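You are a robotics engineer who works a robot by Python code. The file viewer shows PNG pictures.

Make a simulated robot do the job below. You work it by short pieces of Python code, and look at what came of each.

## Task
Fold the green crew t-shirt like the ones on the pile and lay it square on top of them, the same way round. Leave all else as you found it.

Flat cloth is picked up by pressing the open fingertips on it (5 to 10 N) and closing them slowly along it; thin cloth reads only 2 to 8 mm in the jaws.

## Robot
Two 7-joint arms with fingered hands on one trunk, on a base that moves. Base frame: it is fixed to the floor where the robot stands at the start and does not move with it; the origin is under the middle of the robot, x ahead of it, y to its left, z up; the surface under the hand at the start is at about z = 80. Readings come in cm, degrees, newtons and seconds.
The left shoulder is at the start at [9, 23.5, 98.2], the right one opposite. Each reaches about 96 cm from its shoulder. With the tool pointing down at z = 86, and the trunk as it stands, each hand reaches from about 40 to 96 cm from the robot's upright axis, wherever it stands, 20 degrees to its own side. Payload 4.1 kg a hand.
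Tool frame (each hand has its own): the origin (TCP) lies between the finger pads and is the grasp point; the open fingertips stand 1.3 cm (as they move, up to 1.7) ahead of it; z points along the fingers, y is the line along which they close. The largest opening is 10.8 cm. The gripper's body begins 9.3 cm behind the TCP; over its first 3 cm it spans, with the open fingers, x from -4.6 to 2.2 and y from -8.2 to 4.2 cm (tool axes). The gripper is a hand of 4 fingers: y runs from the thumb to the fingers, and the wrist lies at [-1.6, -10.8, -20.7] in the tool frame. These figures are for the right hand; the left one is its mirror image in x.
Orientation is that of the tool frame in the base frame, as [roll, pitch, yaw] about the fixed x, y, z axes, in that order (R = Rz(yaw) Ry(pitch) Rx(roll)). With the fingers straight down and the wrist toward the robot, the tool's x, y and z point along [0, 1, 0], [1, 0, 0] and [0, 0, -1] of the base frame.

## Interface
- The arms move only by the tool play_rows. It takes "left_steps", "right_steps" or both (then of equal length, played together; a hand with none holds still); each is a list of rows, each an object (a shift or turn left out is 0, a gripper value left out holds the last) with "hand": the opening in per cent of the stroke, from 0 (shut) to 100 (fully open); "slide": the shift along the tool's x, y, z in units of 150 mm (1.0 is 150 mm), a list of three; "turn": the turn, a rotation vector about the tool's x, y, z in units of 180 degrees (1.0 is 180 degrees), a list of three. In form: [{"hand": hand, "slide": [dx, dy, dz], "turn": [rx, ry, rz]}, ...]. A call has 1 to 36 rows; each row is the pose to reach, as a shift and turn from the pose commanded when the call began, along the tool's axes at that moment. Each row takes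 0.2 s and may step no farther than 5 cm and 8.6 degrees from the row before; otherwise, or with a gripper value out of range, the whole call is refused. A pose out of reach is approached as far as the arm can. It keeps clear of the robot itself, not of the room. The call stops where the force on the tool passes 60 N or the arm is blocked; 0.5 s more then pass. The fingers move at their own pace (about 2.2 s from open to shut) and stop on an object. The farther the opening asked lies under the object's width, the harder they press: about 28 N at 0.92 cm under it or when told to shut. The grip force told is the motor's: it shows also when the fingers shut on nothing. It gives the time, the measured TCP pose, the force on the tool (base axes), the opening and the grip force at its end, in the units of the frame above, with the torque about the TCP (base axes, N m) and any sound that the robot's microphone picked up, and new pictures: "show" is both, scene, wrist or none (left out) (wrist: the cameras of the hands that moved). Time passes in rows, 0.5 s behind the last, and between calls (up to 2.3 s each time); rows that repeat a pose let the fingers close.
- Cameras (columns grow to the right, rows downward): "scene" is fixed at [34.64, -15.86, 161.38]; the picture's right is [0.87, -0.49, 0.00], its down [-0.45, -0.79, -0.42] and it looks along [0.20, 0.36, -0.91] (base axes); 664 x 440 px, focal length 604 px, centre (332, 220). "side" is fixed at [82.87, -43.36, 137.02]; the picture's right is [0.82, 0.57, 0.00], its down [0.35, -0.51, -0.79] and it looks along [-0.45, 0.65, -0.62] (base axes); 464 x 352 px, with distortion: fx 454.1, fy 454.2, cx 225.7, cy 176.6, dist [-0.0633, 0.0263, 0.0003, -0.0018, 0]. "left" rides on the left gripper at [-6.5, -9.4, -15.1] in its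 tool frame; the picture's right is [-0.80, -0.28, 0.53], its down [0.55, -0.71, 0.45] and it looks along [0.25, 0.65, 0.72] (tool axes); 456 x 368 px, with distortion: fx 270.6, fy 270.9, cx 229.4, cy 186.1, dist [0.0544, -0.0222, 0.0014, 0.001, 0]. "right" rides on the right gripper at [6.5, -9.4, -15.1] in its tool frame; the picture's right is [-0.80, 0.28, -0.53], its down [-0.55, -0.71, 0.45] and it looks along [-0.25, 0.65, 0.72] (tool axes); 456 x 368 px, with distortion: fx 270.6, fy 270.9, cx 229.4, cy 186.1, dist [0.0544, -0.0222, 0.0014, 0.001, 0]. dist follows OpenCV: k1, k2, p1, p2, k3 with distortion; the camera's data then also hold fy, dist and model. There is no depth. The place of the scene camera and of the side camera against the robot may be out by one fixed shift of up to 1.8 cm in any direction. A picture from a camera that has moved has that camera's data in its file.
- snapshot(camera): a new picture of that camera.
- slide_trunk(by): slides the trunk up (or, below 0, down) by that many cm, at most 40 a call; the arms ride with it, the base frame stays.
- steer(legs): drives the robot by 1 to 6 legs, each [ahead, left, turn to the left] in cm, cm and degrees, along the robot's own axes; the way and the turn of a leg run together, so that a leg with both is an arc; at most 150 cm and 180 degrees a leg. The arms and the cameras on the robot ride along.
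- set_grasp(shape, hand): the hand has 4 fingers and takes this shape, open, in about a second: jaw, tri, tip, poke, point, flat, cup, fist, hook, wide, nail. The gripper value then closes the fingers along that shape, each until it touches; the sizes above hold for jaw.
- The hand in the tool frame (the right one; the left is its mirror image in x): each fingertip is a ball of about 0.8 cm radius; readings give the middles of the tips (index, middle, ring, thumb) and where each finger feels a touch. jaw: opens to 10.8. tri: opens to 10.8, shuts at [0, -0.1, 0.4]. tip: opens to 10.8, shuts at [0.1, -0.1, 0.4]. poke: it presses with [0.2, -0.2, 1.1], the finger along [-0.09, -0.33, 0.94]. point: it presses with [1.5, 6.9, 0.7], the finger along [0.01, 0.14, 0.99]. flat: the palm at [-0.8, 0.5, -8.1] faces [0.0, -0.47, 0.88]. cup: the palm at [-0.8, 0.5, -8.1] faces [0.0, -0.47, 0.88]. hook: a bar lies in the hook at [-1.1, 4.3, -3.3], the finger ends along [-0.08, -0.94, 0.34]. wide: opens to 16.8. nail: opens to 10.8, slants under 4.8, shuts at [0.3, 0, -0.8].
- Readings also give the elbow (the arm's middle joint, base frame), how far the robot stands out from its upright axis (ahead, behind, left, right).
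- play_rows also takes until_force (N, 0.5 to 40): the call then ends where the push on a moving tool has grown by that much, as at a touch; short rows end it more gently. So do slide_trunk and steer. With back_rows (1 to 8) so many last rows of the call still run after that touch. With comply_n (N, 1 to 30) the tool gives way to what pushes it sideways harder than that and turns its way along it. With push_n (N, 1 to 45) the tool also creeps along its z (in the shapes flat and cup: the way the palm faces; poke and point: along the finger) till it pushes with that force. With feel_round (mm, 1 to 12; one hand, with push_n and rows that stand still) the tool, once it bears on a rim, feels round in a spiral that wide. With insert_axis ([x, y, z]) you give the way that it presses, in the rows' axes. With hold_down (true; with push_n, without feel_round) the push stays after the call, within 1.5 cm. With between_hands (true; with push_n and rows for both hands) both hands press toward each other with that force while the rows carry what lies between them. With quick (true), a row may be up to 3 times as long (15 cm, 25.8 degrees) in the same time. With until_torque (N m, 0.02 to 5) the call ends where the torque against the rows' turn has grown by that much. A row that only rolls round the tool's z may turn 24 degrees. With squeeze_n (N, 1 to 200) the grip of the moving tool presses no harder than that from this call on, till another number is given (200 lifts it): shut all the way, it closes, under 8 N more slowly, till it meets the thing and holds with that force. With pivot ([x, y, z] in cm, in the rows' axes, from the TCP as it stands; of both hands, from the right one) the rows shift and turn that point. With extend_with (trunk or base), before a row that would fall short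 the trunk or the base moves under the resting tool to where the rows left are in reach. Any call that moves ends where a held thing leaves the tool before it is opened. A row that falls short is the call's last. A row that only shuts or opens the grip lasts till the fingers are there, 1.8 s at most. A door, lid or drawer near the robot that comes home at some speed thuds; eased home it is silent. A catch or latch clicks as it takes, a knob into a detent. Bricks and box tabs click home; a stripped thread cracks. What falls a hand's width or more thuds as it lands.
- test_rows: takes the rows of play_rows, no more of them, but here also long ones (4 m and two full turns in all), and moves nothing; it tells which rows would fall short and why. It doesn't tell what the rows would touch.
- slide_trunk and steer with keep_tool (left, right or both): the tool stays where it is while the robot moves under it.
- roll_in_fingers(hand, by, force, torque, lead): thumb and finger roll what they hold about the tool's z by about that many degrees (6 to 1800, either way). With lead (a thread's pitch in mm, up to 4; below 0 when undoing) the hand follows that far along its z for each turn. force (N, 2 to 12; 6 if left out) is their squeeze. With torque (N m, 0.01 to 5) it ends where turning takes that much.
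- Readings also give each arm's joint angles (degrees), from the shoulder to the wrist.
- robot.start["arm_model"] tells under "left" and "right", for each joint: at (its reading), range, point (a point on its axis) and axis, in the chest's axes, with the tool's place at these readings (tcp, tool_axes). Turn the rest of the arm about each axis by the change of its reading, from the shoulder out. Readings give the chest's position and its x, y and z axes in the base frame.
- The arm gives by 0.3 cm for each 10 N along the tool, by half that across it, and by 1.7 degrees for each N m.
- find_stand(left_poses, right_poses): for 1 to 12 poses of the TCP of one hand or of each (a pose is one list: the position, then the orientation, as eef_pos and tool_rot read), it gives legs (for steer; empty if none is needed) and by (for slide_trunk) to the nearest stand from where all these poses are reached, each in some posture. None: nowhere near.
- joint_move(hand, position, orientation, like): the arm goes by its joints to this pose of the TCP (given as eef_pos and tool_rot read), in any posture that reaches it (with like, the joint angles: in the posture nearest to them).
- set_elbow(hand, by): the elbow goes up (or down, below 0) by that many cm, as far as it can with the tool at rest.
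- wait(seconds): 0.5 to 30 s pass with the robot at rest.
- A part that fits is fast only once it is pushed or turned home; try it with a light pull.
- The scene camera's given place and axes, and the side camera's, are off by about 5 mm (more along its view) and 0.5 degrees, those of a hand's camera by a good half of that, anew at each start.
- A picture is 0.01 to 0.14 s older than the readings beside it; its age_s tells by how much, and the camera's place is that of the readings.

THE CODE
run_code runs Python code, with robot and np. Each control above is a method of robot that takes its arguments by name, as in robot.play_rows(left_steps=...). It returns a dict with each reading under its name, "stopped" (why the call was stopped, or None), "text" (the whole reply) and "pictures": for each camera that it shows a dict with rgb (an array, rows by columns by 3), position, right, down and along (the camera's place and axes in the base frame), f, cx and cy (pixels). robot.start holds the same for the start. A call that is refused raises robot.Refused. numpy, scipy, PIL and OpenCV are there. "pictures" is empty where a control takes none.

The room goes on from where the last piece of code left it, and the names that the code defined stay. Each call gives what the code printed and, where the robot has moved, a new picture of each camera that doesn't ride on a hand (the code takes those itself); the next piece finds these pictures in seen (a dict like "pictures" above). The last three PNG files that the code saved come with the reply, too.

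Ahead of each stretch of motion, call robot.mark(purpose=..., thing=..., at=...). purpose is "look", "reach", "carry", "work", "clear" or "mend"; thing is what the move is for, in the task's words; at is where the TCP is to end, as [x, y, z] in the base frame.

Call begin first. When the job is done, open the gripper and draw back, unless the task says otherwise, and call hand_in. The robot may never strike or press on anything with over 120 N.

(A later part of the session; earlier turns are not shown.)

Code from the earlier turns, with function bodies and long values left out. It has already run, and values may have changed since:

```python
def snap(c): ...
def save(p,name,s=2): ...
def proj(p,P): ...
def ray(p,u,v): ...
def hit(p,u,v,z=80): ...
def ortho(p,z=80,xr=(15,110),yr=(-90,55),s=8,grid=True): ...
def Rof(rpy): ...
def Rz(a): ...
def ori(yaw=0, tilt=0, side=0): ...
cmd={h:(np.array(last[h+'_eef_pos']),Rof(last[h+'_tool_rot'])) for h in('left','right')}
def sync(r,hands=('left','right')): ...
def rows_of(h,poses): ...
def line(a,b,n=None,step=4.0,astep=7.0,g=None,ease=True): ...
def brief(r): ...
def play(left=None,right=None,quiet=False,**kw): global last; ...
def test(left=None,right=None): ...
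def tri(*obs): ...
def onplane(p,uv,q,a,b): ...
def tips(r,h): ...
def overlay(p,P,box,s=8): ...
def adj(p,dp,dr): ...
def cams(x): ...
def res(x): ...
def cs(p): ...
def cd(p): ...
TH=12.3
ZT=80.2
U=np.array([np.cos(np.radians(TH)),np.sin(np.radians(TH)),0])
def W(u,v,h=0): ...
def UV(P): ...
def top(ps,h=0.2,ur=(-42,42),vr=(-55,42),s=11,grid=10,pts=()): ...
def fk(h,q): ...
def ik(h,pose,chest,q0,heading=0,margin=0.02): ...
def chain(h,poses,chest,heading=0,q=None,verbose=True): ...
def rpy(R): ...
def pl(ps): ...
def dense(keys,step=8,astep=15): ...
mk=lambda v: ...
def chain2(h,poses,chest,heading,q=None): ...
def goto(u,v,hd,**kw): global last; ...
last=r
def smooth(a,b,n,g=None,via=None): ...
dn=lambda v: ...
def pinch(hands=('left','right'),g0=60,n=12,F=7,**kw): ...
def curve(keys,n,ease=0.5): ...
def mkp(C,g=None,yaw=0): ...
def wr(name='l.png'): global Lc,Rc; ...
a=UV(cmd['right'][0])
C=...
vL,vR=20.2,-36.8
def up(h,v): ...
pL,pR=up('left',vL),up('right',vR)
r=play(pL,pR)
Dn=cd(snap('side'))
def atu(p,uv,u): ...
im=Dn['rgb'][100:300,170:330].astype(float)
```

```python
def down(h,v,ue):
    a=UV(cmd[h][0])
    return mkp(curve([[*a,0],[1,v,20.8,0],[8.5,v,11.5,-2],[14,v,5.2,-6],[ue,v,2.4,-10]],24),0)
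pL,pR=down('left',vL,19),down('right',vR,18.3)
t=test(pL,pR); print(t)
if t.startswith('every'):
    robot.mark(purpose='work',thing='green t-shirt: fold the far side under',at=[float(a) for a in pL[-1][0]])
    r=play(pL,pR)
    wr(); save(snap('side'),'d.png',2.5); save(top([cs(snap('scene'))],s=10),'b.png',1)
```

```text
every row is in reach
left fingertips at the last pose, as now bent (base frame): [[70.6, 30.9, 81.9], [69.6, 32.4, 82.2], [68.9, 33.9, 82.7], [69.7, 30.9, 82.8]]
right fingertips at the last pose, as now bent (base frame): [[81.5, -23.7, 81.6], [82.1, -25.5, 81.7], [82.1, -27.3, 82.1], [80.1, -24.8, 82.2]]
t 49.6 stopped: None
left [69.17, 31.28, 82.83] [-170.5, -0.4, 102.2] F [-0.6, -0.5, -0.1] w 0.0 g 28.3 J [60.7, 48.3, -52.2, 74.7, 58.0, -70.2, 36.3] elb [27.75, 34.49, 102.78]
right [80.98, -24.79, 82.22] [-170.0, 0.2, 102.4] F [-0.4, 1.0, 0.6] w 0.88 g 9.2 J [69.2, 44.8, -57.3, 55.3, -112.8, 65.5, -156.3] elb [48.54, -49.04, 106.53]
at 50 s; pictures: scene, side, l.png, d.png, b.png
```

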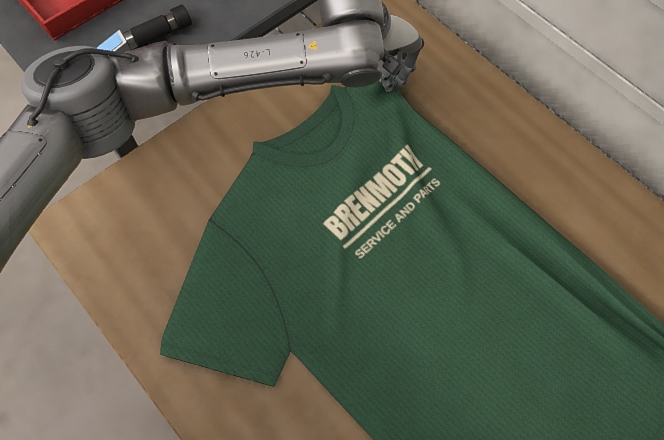

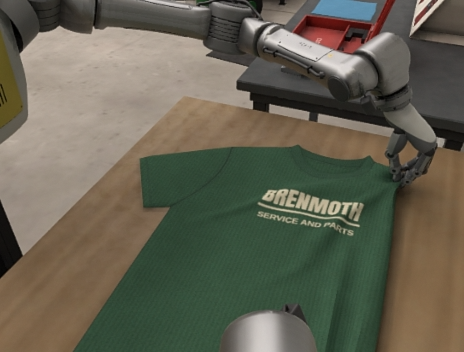

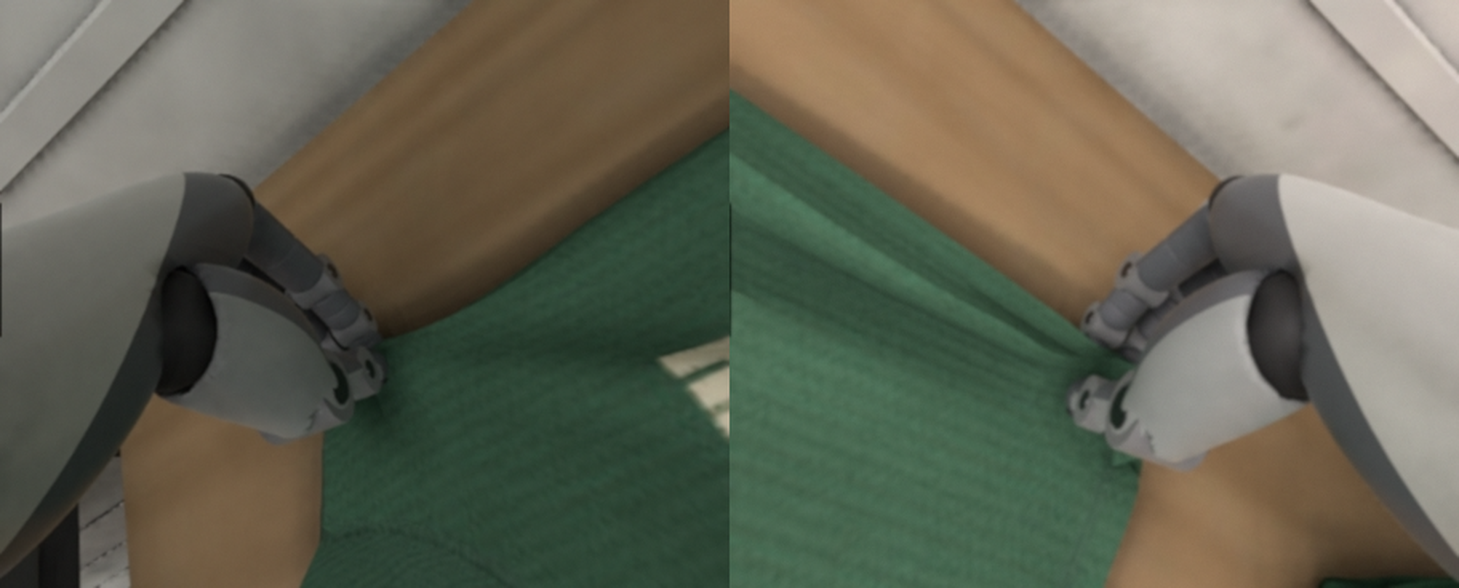

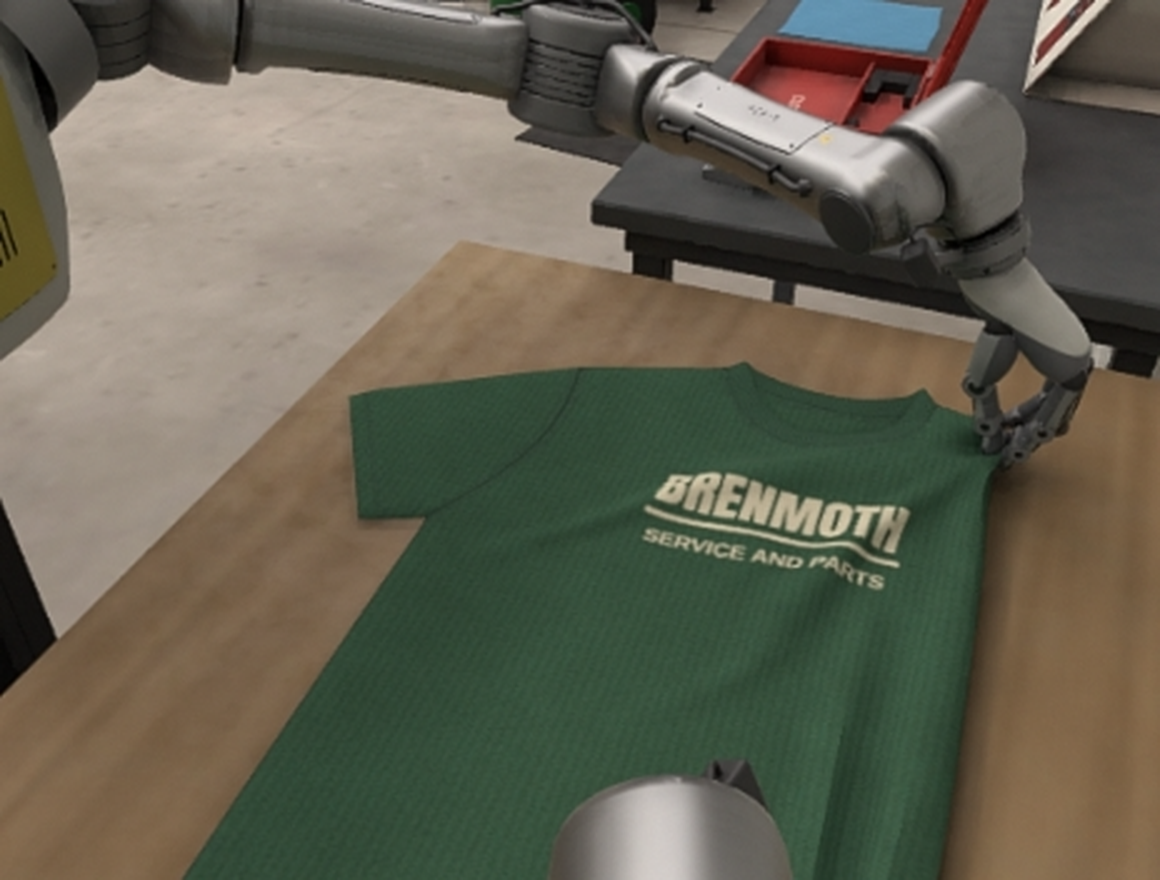

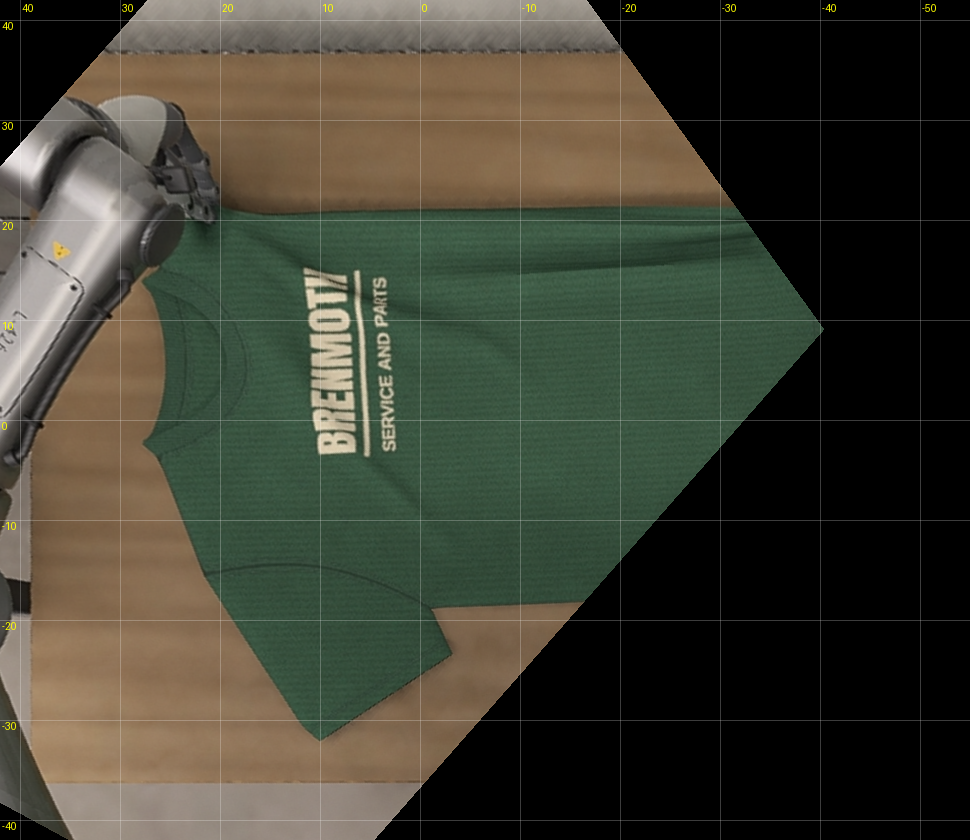

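```python
def rel(h,v,du):
    a=UV(cmd[h][0]); u,_,z=a
    k=[(u,v,z,-10,12),(u+.3,v,z+.1,-9,24),(u+.8,v,z+.3,-7,34),(u+du*.6,v,z+.6,-4,42),(u+du*.9,v,z+1.3,-2,46),(u+du,v,z+3,0,50),(u+du,v,z+5.5,0,55)]
    P=[(W(*c[:3]),ori(TH,c[3]),c[4]) for c in k]
    return P
pL=rel('left',vL,1.5); pR=rel('right',vR,3)
pL+=smooth(pL[-1],(W(-6,19.5,11),ori(TH)),10,80,via=W(14,20,15)); pR+=smooth(pR[-1],(W(-6,-36.5,11),ori(TH)),10,80,via=W(14,-36.8,15))
t=test(pL,pR); print(t)
if t.startswith('every'):
    robot.mark(purpose='clear',thing='green t-shirt, far fold',at=[float(a) for a in pL[-1][0]])
    r=play(pL,pR)
    wr(); Sn=cs(snap('scene')); Dn=cd(snap('side')); save(top([Sn],s=10,grid=5),'b.png',1); save(top([Rc],ur=(-30,35),vr=(-55,10),s=13,grid=5),'a.png',1)
```

```text
every row is in reach
left fingertips at the last pose, as now bent (base frame): [[46.4, 25.0, 90.7], [45.4, 26.5, 90.9], [44.6, 27.9, 91.3], [45.4, 24.9, 91.4]]
right fingertips at the last pose, as now bent (base frame): [[57.8, -28.5, 90.4], [58.4, -30.3, 90.5], [58.3, -32.1, 90.8], [56.3, -29.7, 90.6]]
t 54.1 stopped: None
left [44.83, 25.25, 91.06] [179.6, -0.2, 102.4] F [-0.6, -0.5, -0.4] w 8.93 g 0.0 J [37.7, 81.2, -39.9, 138.9, 49.6, -75.2, 69.3] elb [6.58, 45.48, 108.82]
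right [56.97, -29.78, 90.82] [179.8, 0.1, 102.3] F [-0.1, -1.0, -0.3] w 8.53 g 0.1 J [62.2, 75.3, -52.6, 122.3, -119.5, 75.7, -116.7] elb [38.69, -65.62, 112.74]
at 54 s; pictures: scene, side, l.png, b.png, a.png
```

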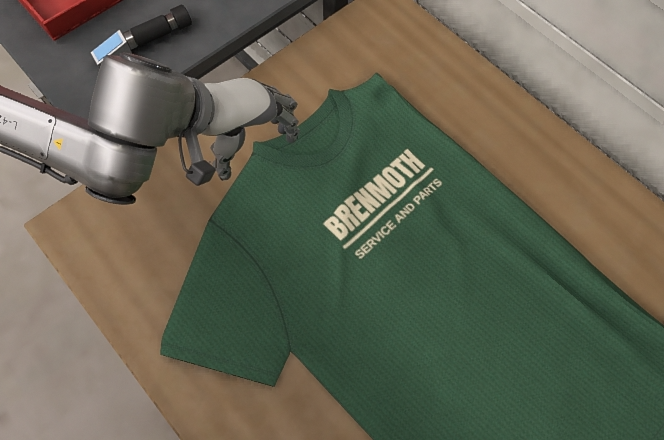

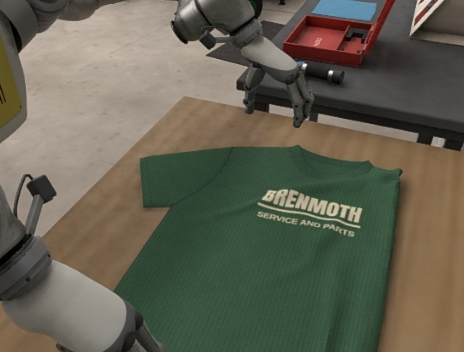

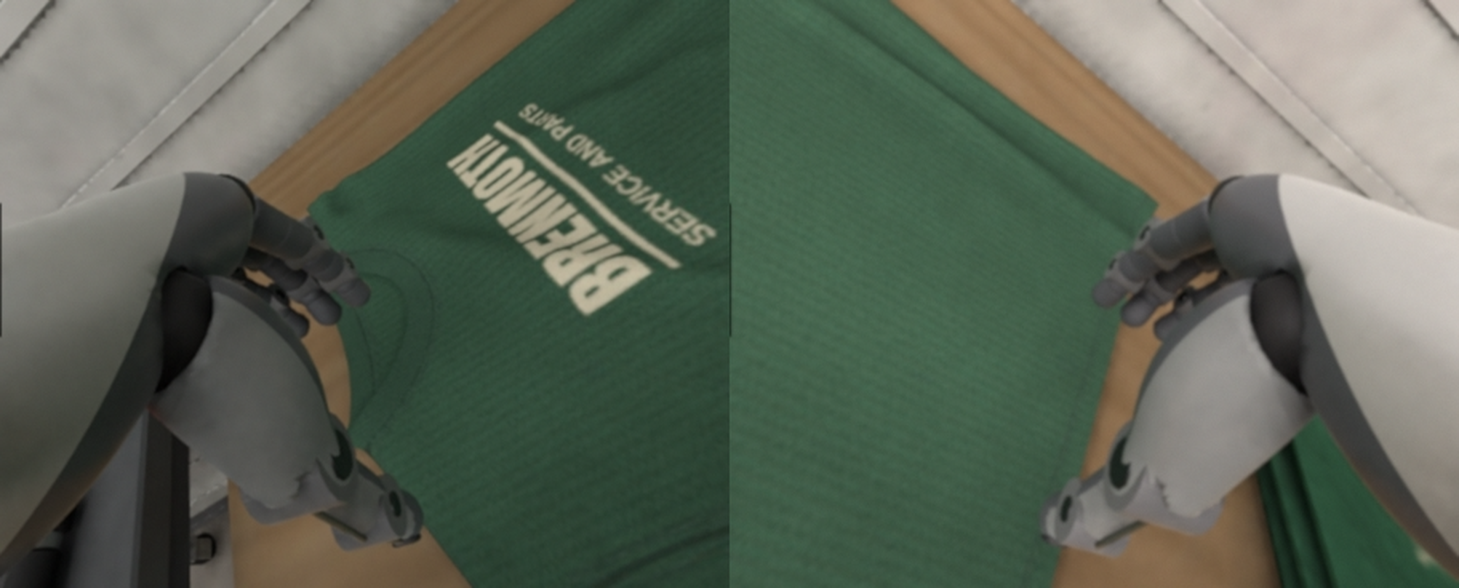

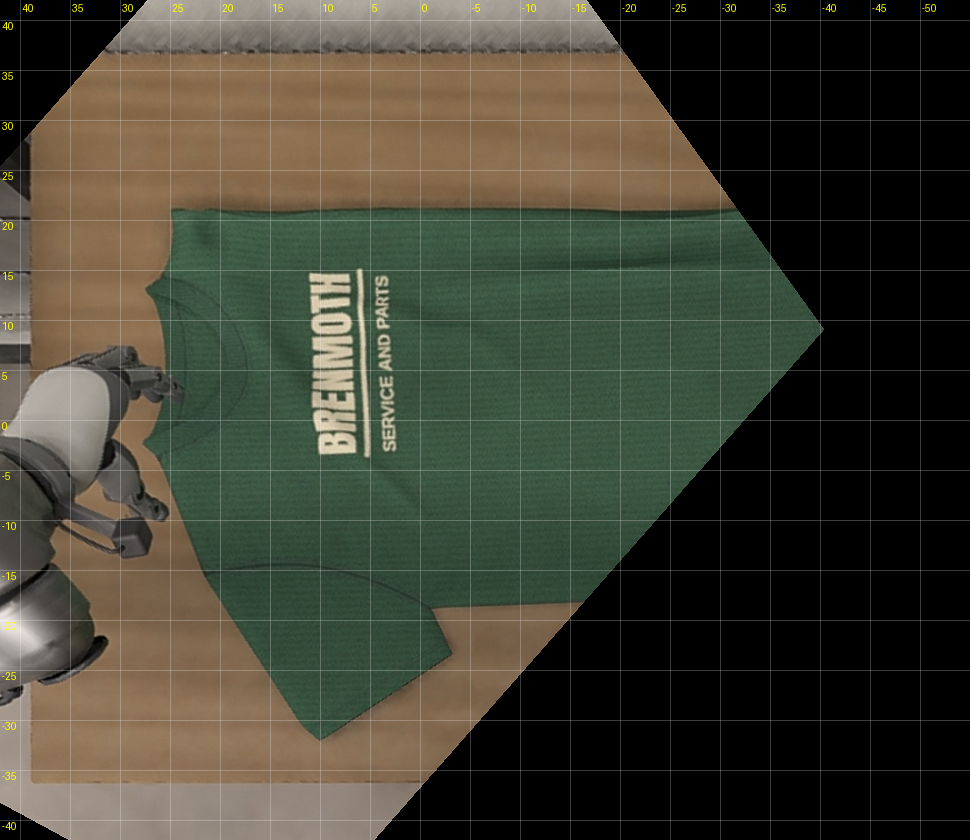

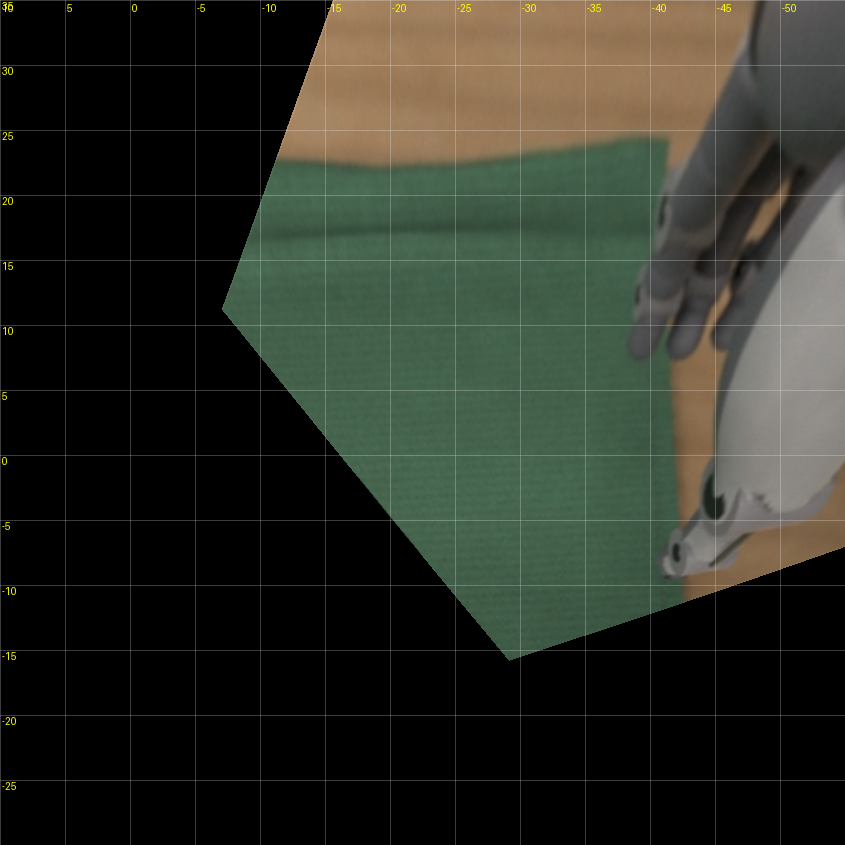

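```python
uL,uR,vL,vR=-8.0,-6.2,19.0,-37.5; g0=75; YW=TH+2
def appr(h,u,v): return smooth(cmd[h],(W(u,v,2.4),ori(YW)),5,g0)
pL,pR=appr('left',uL,vL),appr('right',uR,vR)
t=test(pL+[(W(uL,vL,1),ori(YW))],pR+[(W(uR,vR,1),ori(YW))]); print(t)
if t.startswith('every'):
    robot.mark(purpose='reach',thing='green t-shirt, near side',at=[float(a) for a in W(uL,vL,1.2)])
    r=play(pL,pR)
    dn=lambda u,v:[(W(u,v,h),ori(YW),g0) for h in (1.9,1.5,1.2,0.9)]
    r=play(dn(uL,vL),dn(uR,vR),until_force=2)
    def sweep(h,d,g0,n=14,hold=3):
        p,R=cmd[h]; y=R.apply([0,1,0])
        return [(p,R,g0)]*hold+[(p+y*d*i/n,R,g0*(1-i/n)) for i in range(1,n+1)]+[(p+y*d,R,0)]*3
    r=play(sweep('left',3.6,g0),sweep('right',3.6,g0),push_n=6,squeeze_n=11); print(r['left_fingertips'],r['right_fingertips'])
    wr(); Sn=cs(snap('scene')); save(top([Sn],s=10,grid=5),'b.png',1)
```

```text
every row is in reach
left fingertips at the last pose, as now bent (base frame): [[48.2, 24.7, 80.8], [47.7, 26.5, 80.9], [47.4, 28.2, 81.2], [37.9, 23.6, 80.9]]
right fingertips at the last pose, as now bent (base frame): [[61.7, -28.6, 80.3], [62.2, -30.3, 80.3], [62.7, -32.1, 80.7], [52.2, -32.5, 80.5]]
t 55.5 stopped: None
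left [43.02, 24.39, 82.66] [180.0, -0.2, 103.9] F [-0.5, 0.5, 0.0] w 7.87 g 0.1 J [28.7, 76.4, -46.1, 138.6, 33.8, -73.1, 74.0] elb [5.14, 44.96, 103.45]
right [57.08, -30.53, 82.26] [-179.6, 0.2, 104.2] F [0.5, 0.0, 0.4] w 8.18 g 0.1 J [54.1, 73.4, -56.6, 121.0, -128.6, 68.1, -116.7] elb [37.75, -66.4, 108.98]
t 56.8 stopped: stopped in row 4 (right hand): the force on the tool changed by as much as was asked; the commanded pose now lies on the row's line, as far along as the tool got
left [42.94, 24.41, 81.9] [180.0, -0.2, 103.9] F [-0.5, 1.0, -0.1] w 7.87 g 0.0 J [27.8, 75.6, -46.6, 138.0, 32.3, -72.8, 74.0] elb [5.33, 44.67, 102.57]
right [57.12, -30.75, 81.42] [-179.7, 0.2, 104.1] F [-0.1, 0.4, 0.5] w 8.14 g 0.1 J [53.4, 72.9, -56.9, 120.9, -129.9, 67.8, -116.3] elb [37.89, -66.6, 108.1]
t 61.3 stopped: None
left [46.49, 25.25, 81.36] [179.7, -0.1, 103.8] F [-1.0, -0.7, 6.2] w 1.5 g 10.9 J [31.2, 71.9, -47.3, 131.5, 34.0, -71.8, 70.6] elb [7.76, 43.88, 101.51]
right [60.42, -29.73, 81.2] [-179.9, 0.1, 104.2] F [-1.5, 0.6, 7.1] w 1.27 g 10.7 J [54.9, 69.9, -57.4, 113.9, -128.8, 65.9, -120.3] elb [39.35, -65.03, 107.55]
[[-0.74, 1.15, 0.31], [0.99, 1.43, 0.33], [2.68, 1.16, -0.09], [-0.13, -0.98, 0.25]] [[0.75, 1.11, 0.34], [-0.98, 1.2, 0.27], [-2.67, 0.95, 0.02], [0.08, -0.83, 0.12]]
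at 62 s; pictures: scene, side, l.png, b.png
```

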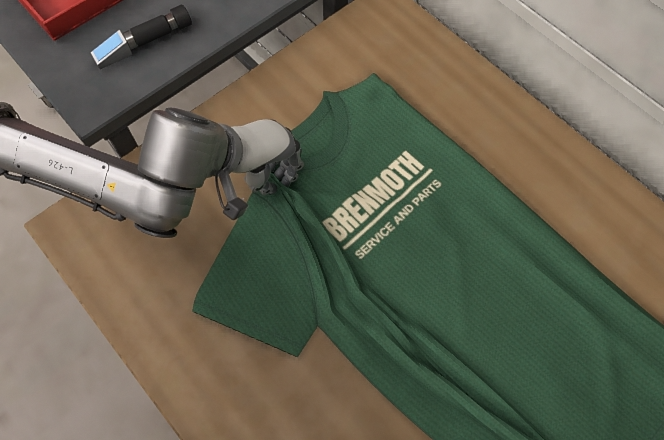

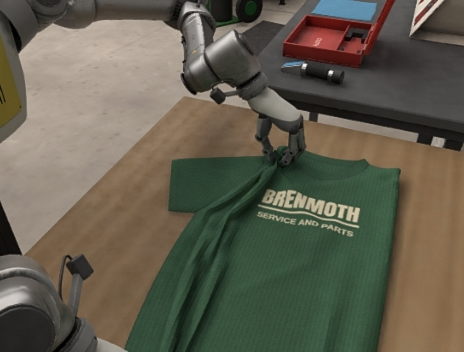

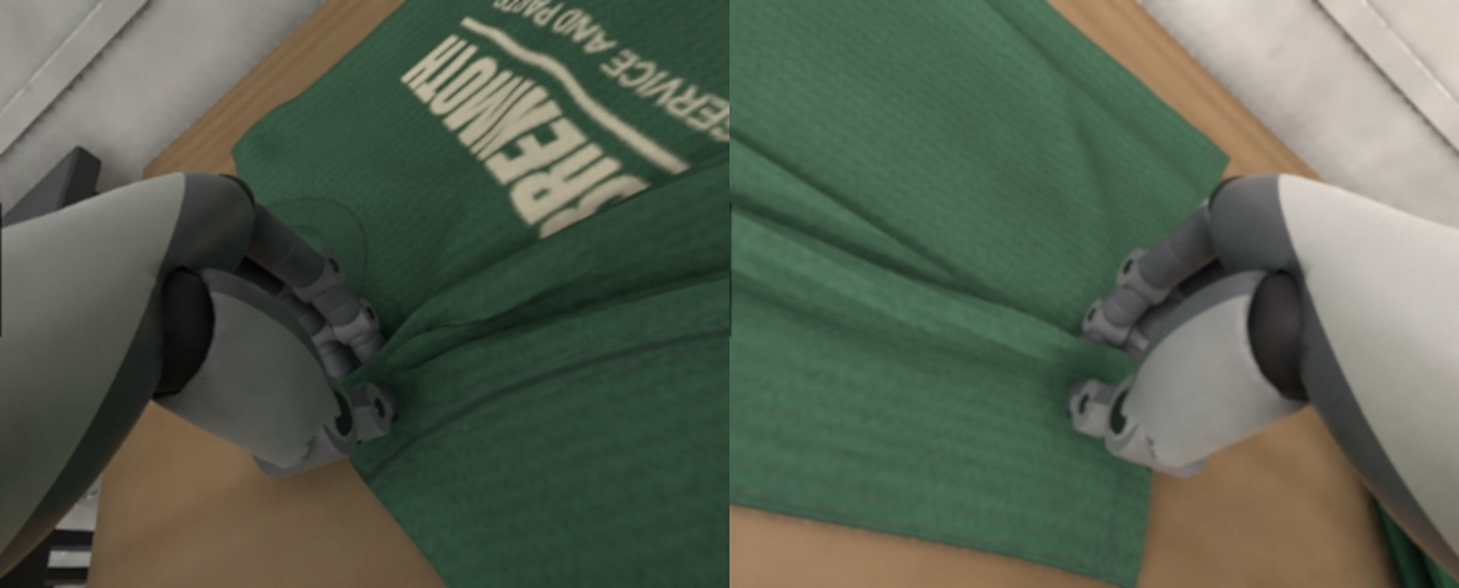

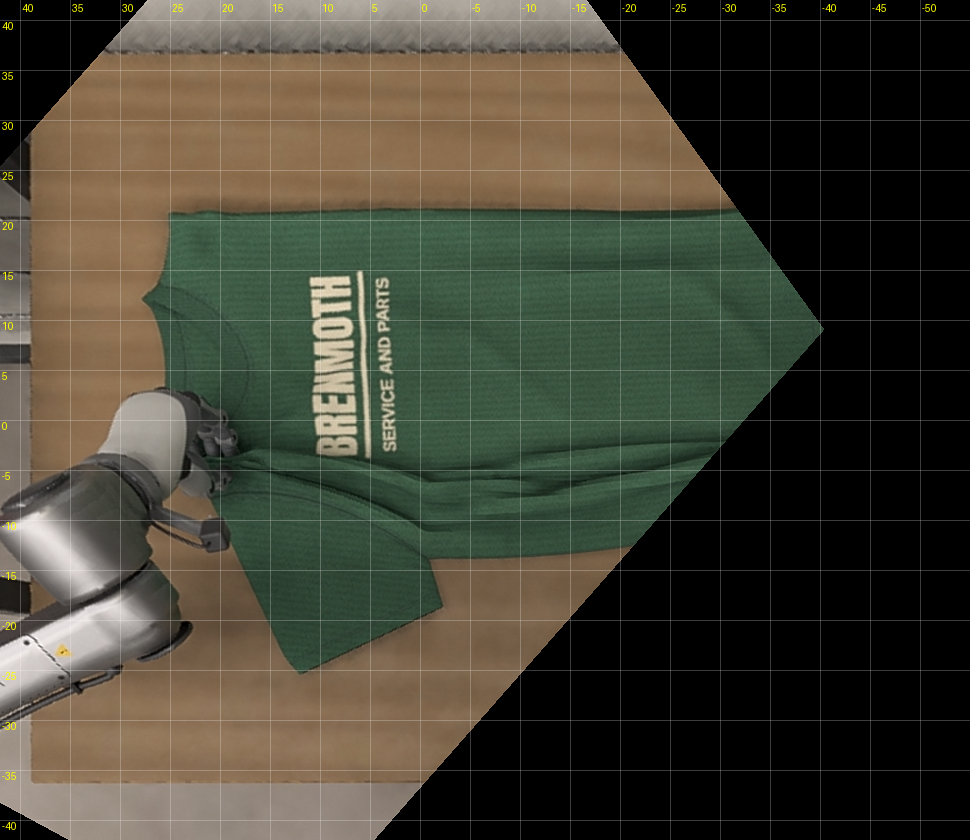

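```python
def up2(h,dv,du):
    a=UV(cmd[h][0]); v=a[1]+dv
    pre=[(W(a[0],a[1],a[2]+z),cmd[h][1],0) for z in(.25,.55,1.0)]
    C=curve([[a[0],a[1],a[2]+1,0],[a[0]+2.3,a[1]+dv*.7,6,0],[3+du,v,13,0],[9+du*.9,v,19.3,0],[14.5+du*.75,v,23.7,0]],19,0.4)
    return pre+mkp(C,0,yaw=1.5)
pL,pR=up2('left',.35,0),up2('right',-.25,1.8)
t=test(pL,pR); print(t)
if t.startswith('every'):
    robot.mark(purpose='work',thing='green t-shirt: fold the near side under',at=[float(a) for a in pL[-1][0]])
    r=play(pL,pR); print(r['left_fingertips'],r['right_fingertips'])
    wr(); save(snap('side'),'d.png',2.5); save(snap('scene'),'s.png',2)
```

```text
every row is in reach
left fingertips at the last pose, as now bent (base frame): [[66.3, 29.3, 103.2], [66.2, 31.1, 103.2], [65.5, 32.7, 103.4], [64.1, 29.5, 103.4]]
right fingertips at the last pose, as now bent (base frame): [[79.6, -25.0, 103.3], [80.1, -26.7, 103.3], [80.2, -28.5, 103.6], [77.9, -26.1, 103.5]]
t 66.8 stopped: None
left [65.02, 29.82, 103.37] [-179.6, 0.1, 104.3] F [1.0, -0.7, -0.2] w 0.34 g 10.9 J [68.6, 61.0, -44.6, 95.9, 61.6, -83.2, 46.8] elb [23.87, 39.18, 111.24]
right [78.93, -26.11, 103.68] [179.9, 0.2, 103.6] F [-0.4, 0.3, 0.2] w 0.61 g 11.1 J [80.6, 57.6, -53.0, 71.3, -109.6, 75.3, -151.6] elb [46.77, -54.18, 116.49]
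[[-0.94, 0.99, 0.57], [0.84, 1.12, 0.4], [2.66, 0.55, 0.04], [-0.02, -1.07, 0.28]] [[0.95, 1.03, 0.43], [-0.94, 1.08, 0.61], [-2.68, 0.53, 0.04], [0.11, -0.8, 0.18]]
at 68 s; pictures: scene, side, l.png, d.png, s.png
```

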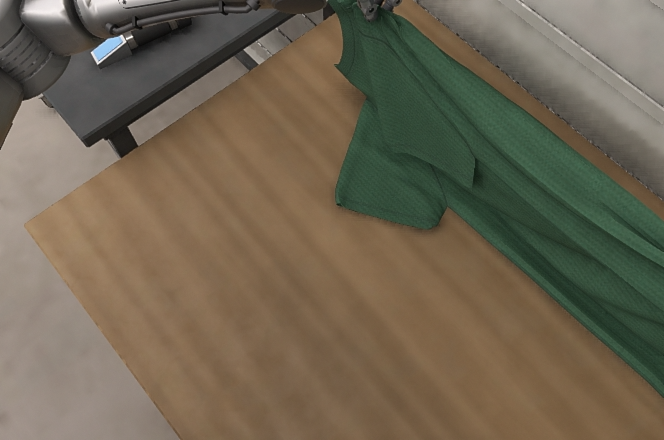

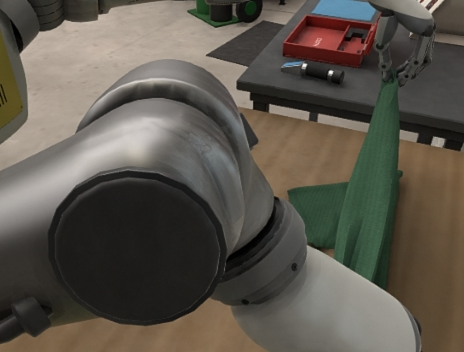

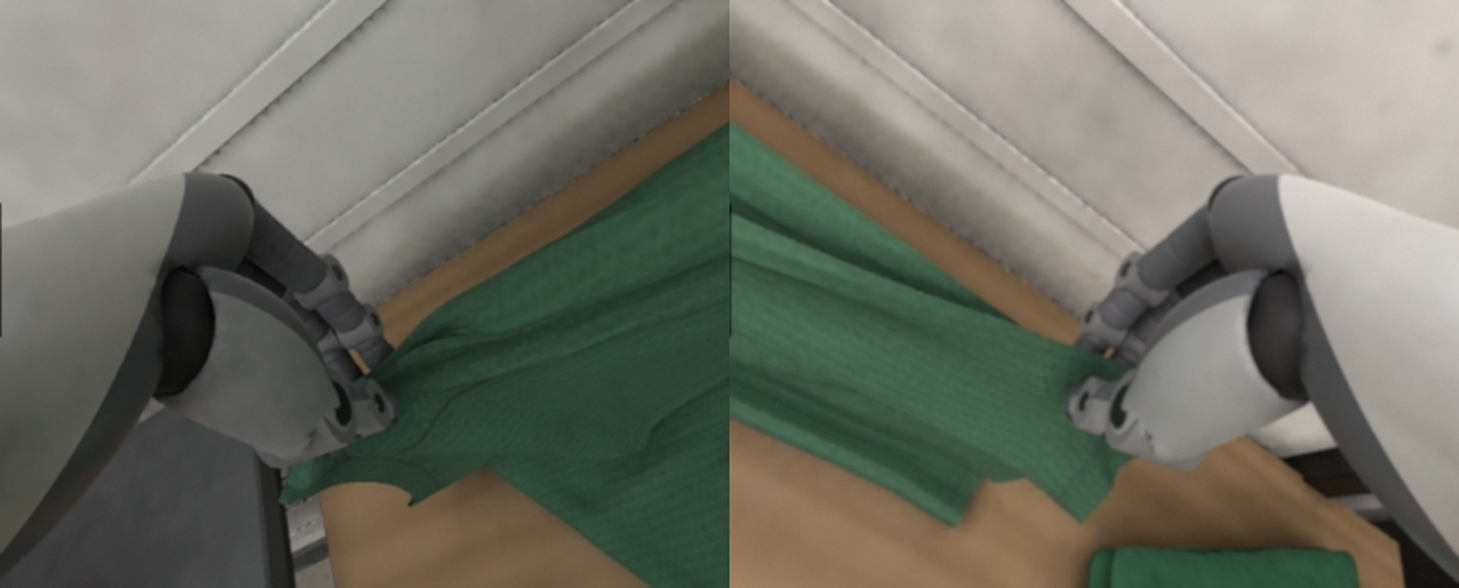

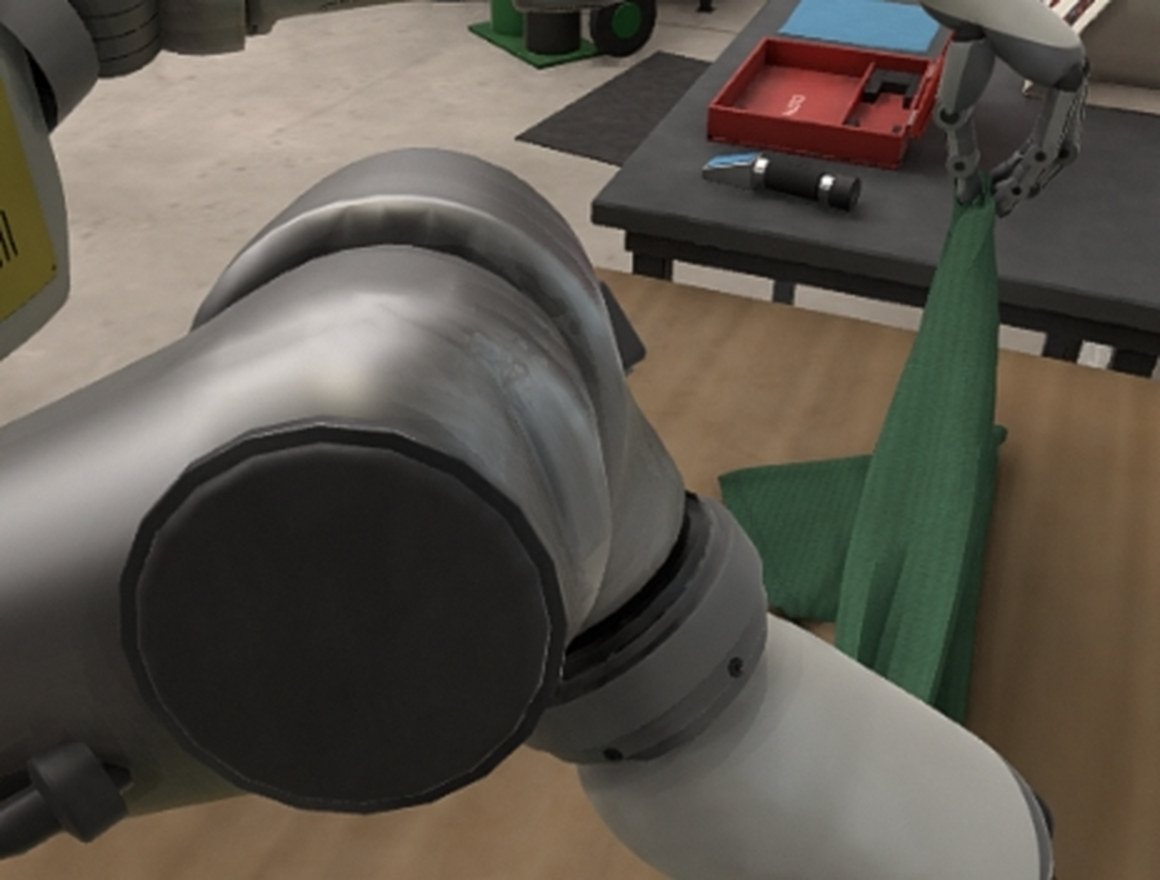

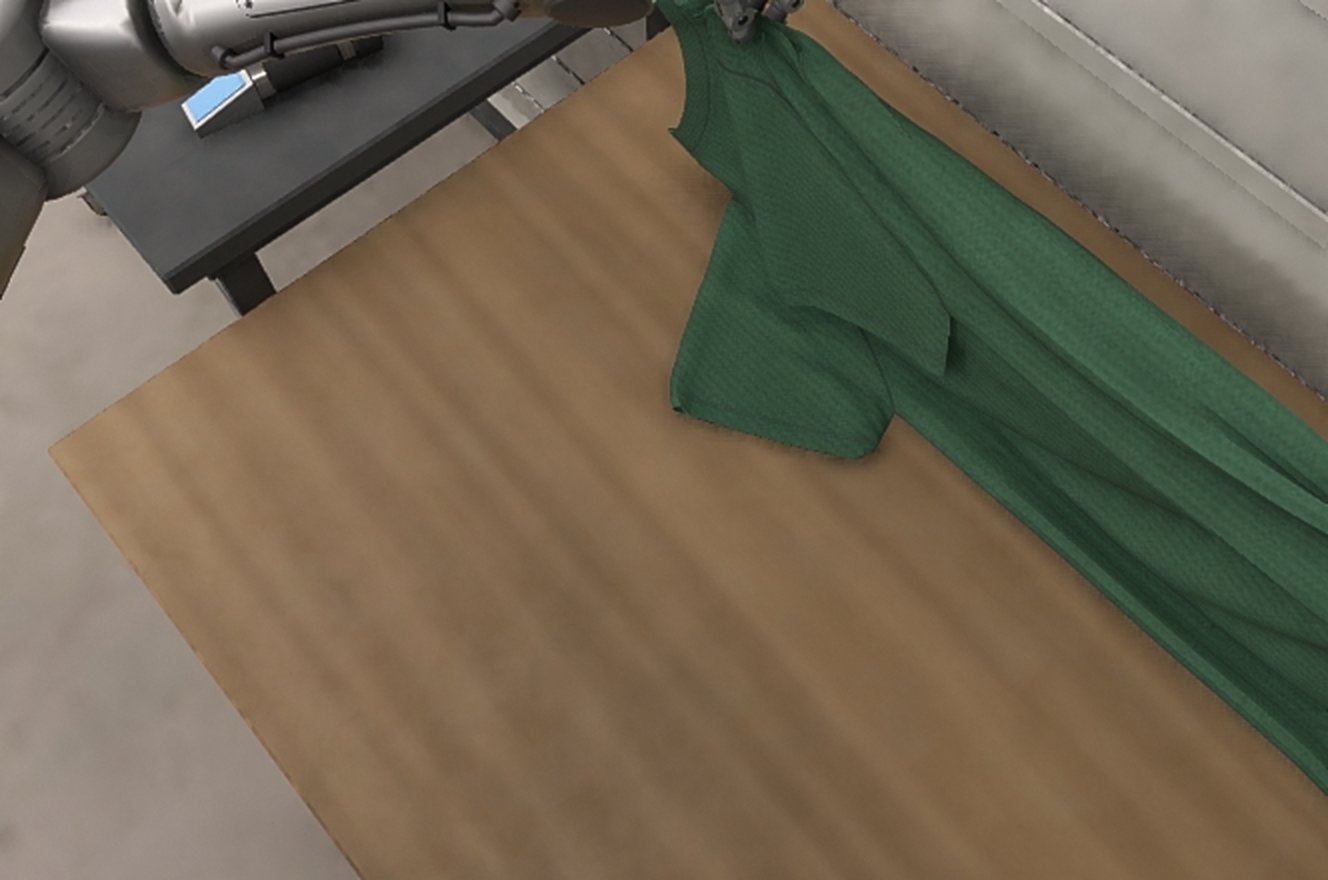

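```python
def avg(c,n=4):
    ps=[snap(c) for i in range(n)]; p=dict(ps[-1]); p['rgb']=np.mean([q['rgb'] for q in ps],0).astype('u1'); return p
def enh(a,lo=25,hi=125):
    g=a[...,1].astype(float); return np.clip((g-lo)/(hi-lo)*255,0,255).astype('u1')
Sn=cs(avg('scene')); save(enh(Sn['rgb'][0:260,310:560]),'s.png',4)
Lc=avg('left'); save(enh(Lc['rgb'],20,100),'l.png',2.4)
for uv in((385,151),(405,153),(472,187),(474,160),(336,204),(431,229),(447,207),(600,338)):
    print(uv,[atu(Sn,uv,u) for u in(11,14)],UV(hit(Sn,*uv,ZT+.4)))
print(UV(last['left_eef_pos']),UV(last['right_eef_pos']))
```

```text
(385, 151) [array([11.  , 12.29,  1.99]), array([14.  , 14.74, -4.33])] [11.76 12.91  0.4 ]
(405, 153) [array([11.  ,  8.6 ,  6.02]), array([14.  , 10.76,  0.02])] [13.81 10.62  0.4 ]
(472, 187) [array([11.  , -2.78, 11.81]), array([14.  , -1.54,  6.28])] [17.19 -0.22  0.4 ]
(474, 160) [array([11.  , -1.61, 17.11]), array([14.  , -0.27, 12.01])] [20.83  2.77  0.4 ]
(336, 204) [array([ 11.  ,  23.23, -32.76]), array([ 14.  ,  26.57, -41.89])] [ 0.1 11.1  0.4]
(431, 229) [array([11.  ,  0.65, -7.33]), array([ 14.  ,   2.17, -14.4 ])] [ 7.72 -1.    0.4 ]
(447, 207) [array([11.  , -0.54,  2.5 ]), array([14.  ,  0.88, -3.78])] [12.   -0.07  0.4 ]
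(600, 338) [array([ 11.  , -26.62,   5.06]), array([ 14.  , -27.3 ,  -1.01])] [ 13.3  -27.15   0.4 ]
[14.49 19.89 23.17] [ 16.17 -37.72  23.48]
at 68 s; pictures: s.png, l.png
```

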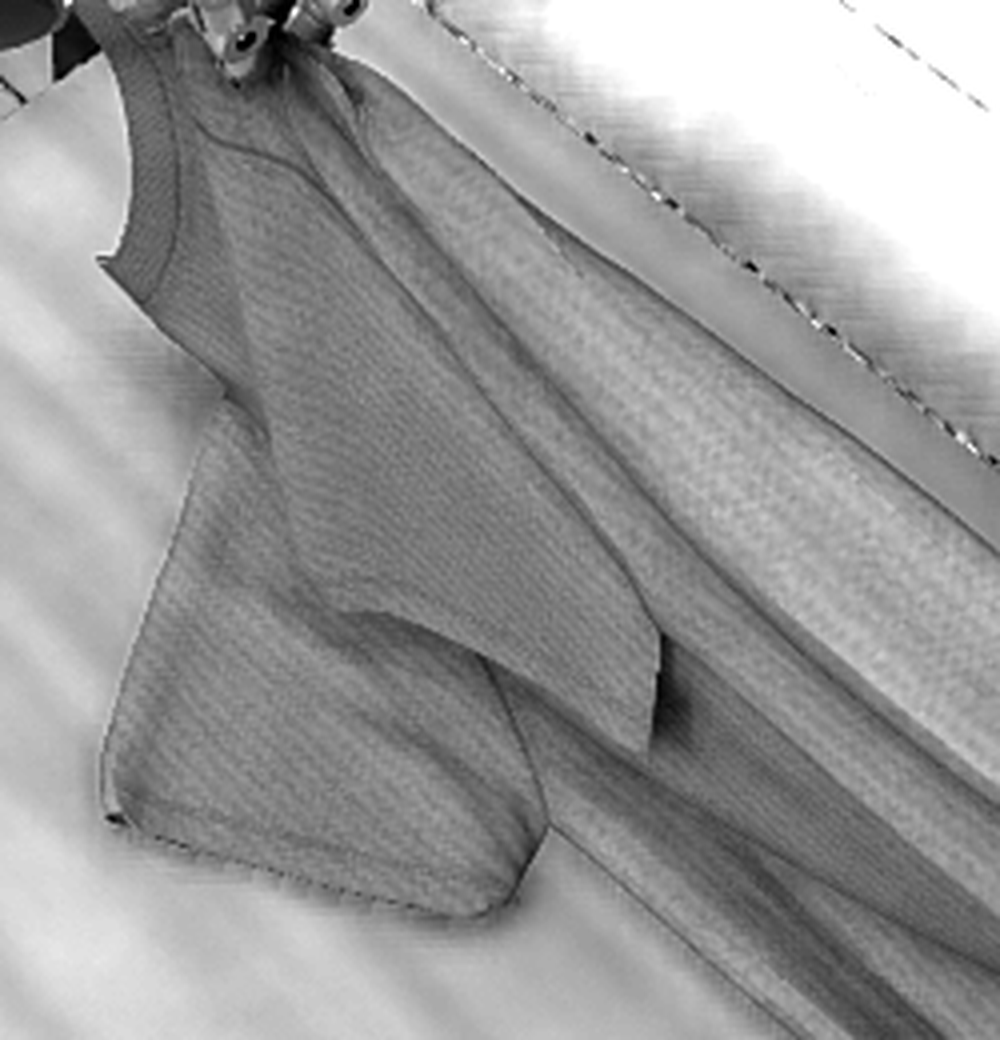

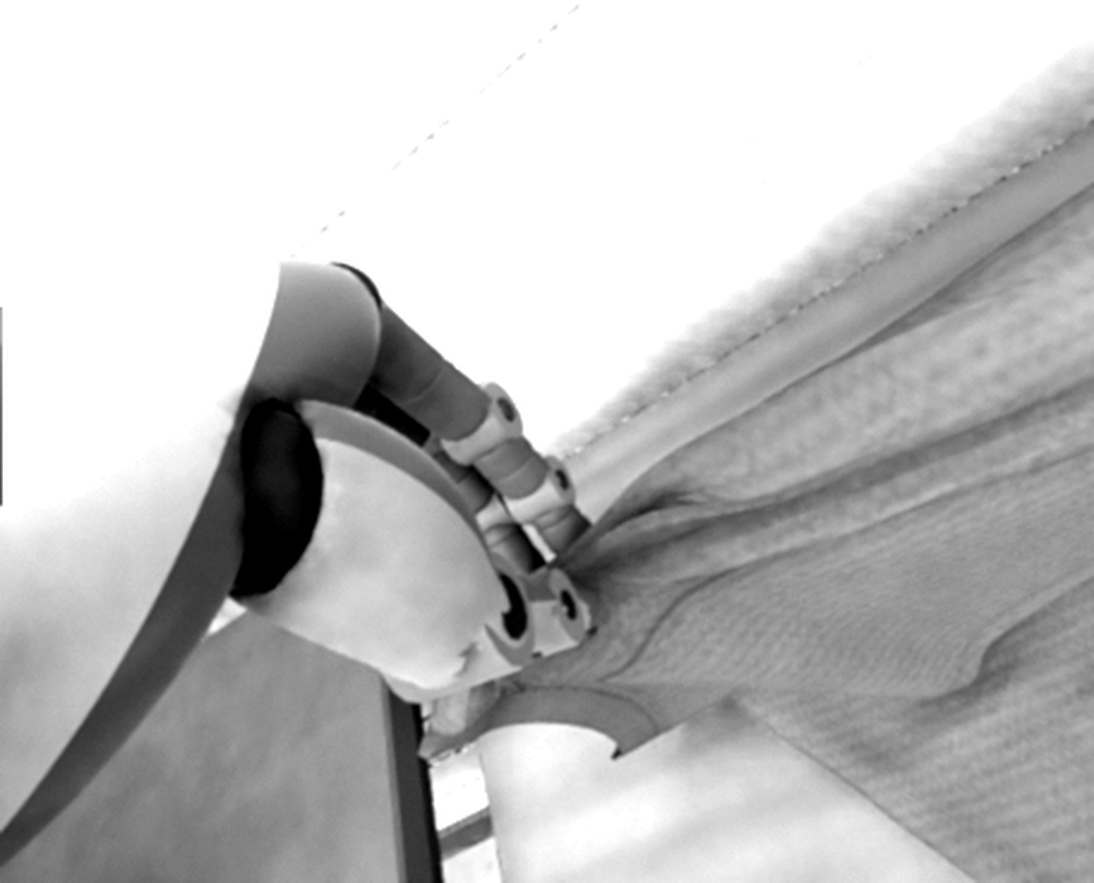

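```python
Rc=avg('right'); save(enh(Rc['rgb'],40,135),'r.png',2.4); save(enh(Sn['rgb'][170:440,420:664]),'s.png',4)
for uv in((143,328),(158,299),(220,326),(0,262)):
    print(uv,[UV(hit(Rc,*uv,ZT+h)) for h in(0.4,2,4)])
for uv in((600,338),(663,397),(520,268)):
    print(uv,UV(onplane(Sn,uv,Rc,(143,328),(0,262))))
```

```text
(143, 328) [array([ 13.88, -40.89,   0.4 ]), array([ 13.58, -40.49,   2.  ]), array([ 13.21, -39.99,   4.  ])]
(158, 299) [array([ 17.58, -40.97,   0.4 ]), array([ 17.12, -40.57,   2.  ]), array([ 16.55, -40.07,   4.  ])]
(220, 326) [array([ 18.48, -50.98,   0.4 ]), array([ 17.98, -50.16,   2.  ]), array([ 17.37, -49.13,   4.  ])]
(0, 262) [array([ 13.36, -23.57,   0.4 ]), array([ 13.08, -23.9 ,   2.  ]), array([ 12.74, -24.32,   4.  ])]
(600, 338) [ 13.57 -27.21  -0.14]
(663, 397) [ 14.1  -37.69  -1.34]
(520, 268) [ 13.19 -13.45  -0.36]
at 68 s; pictures: r.png, s.png
```

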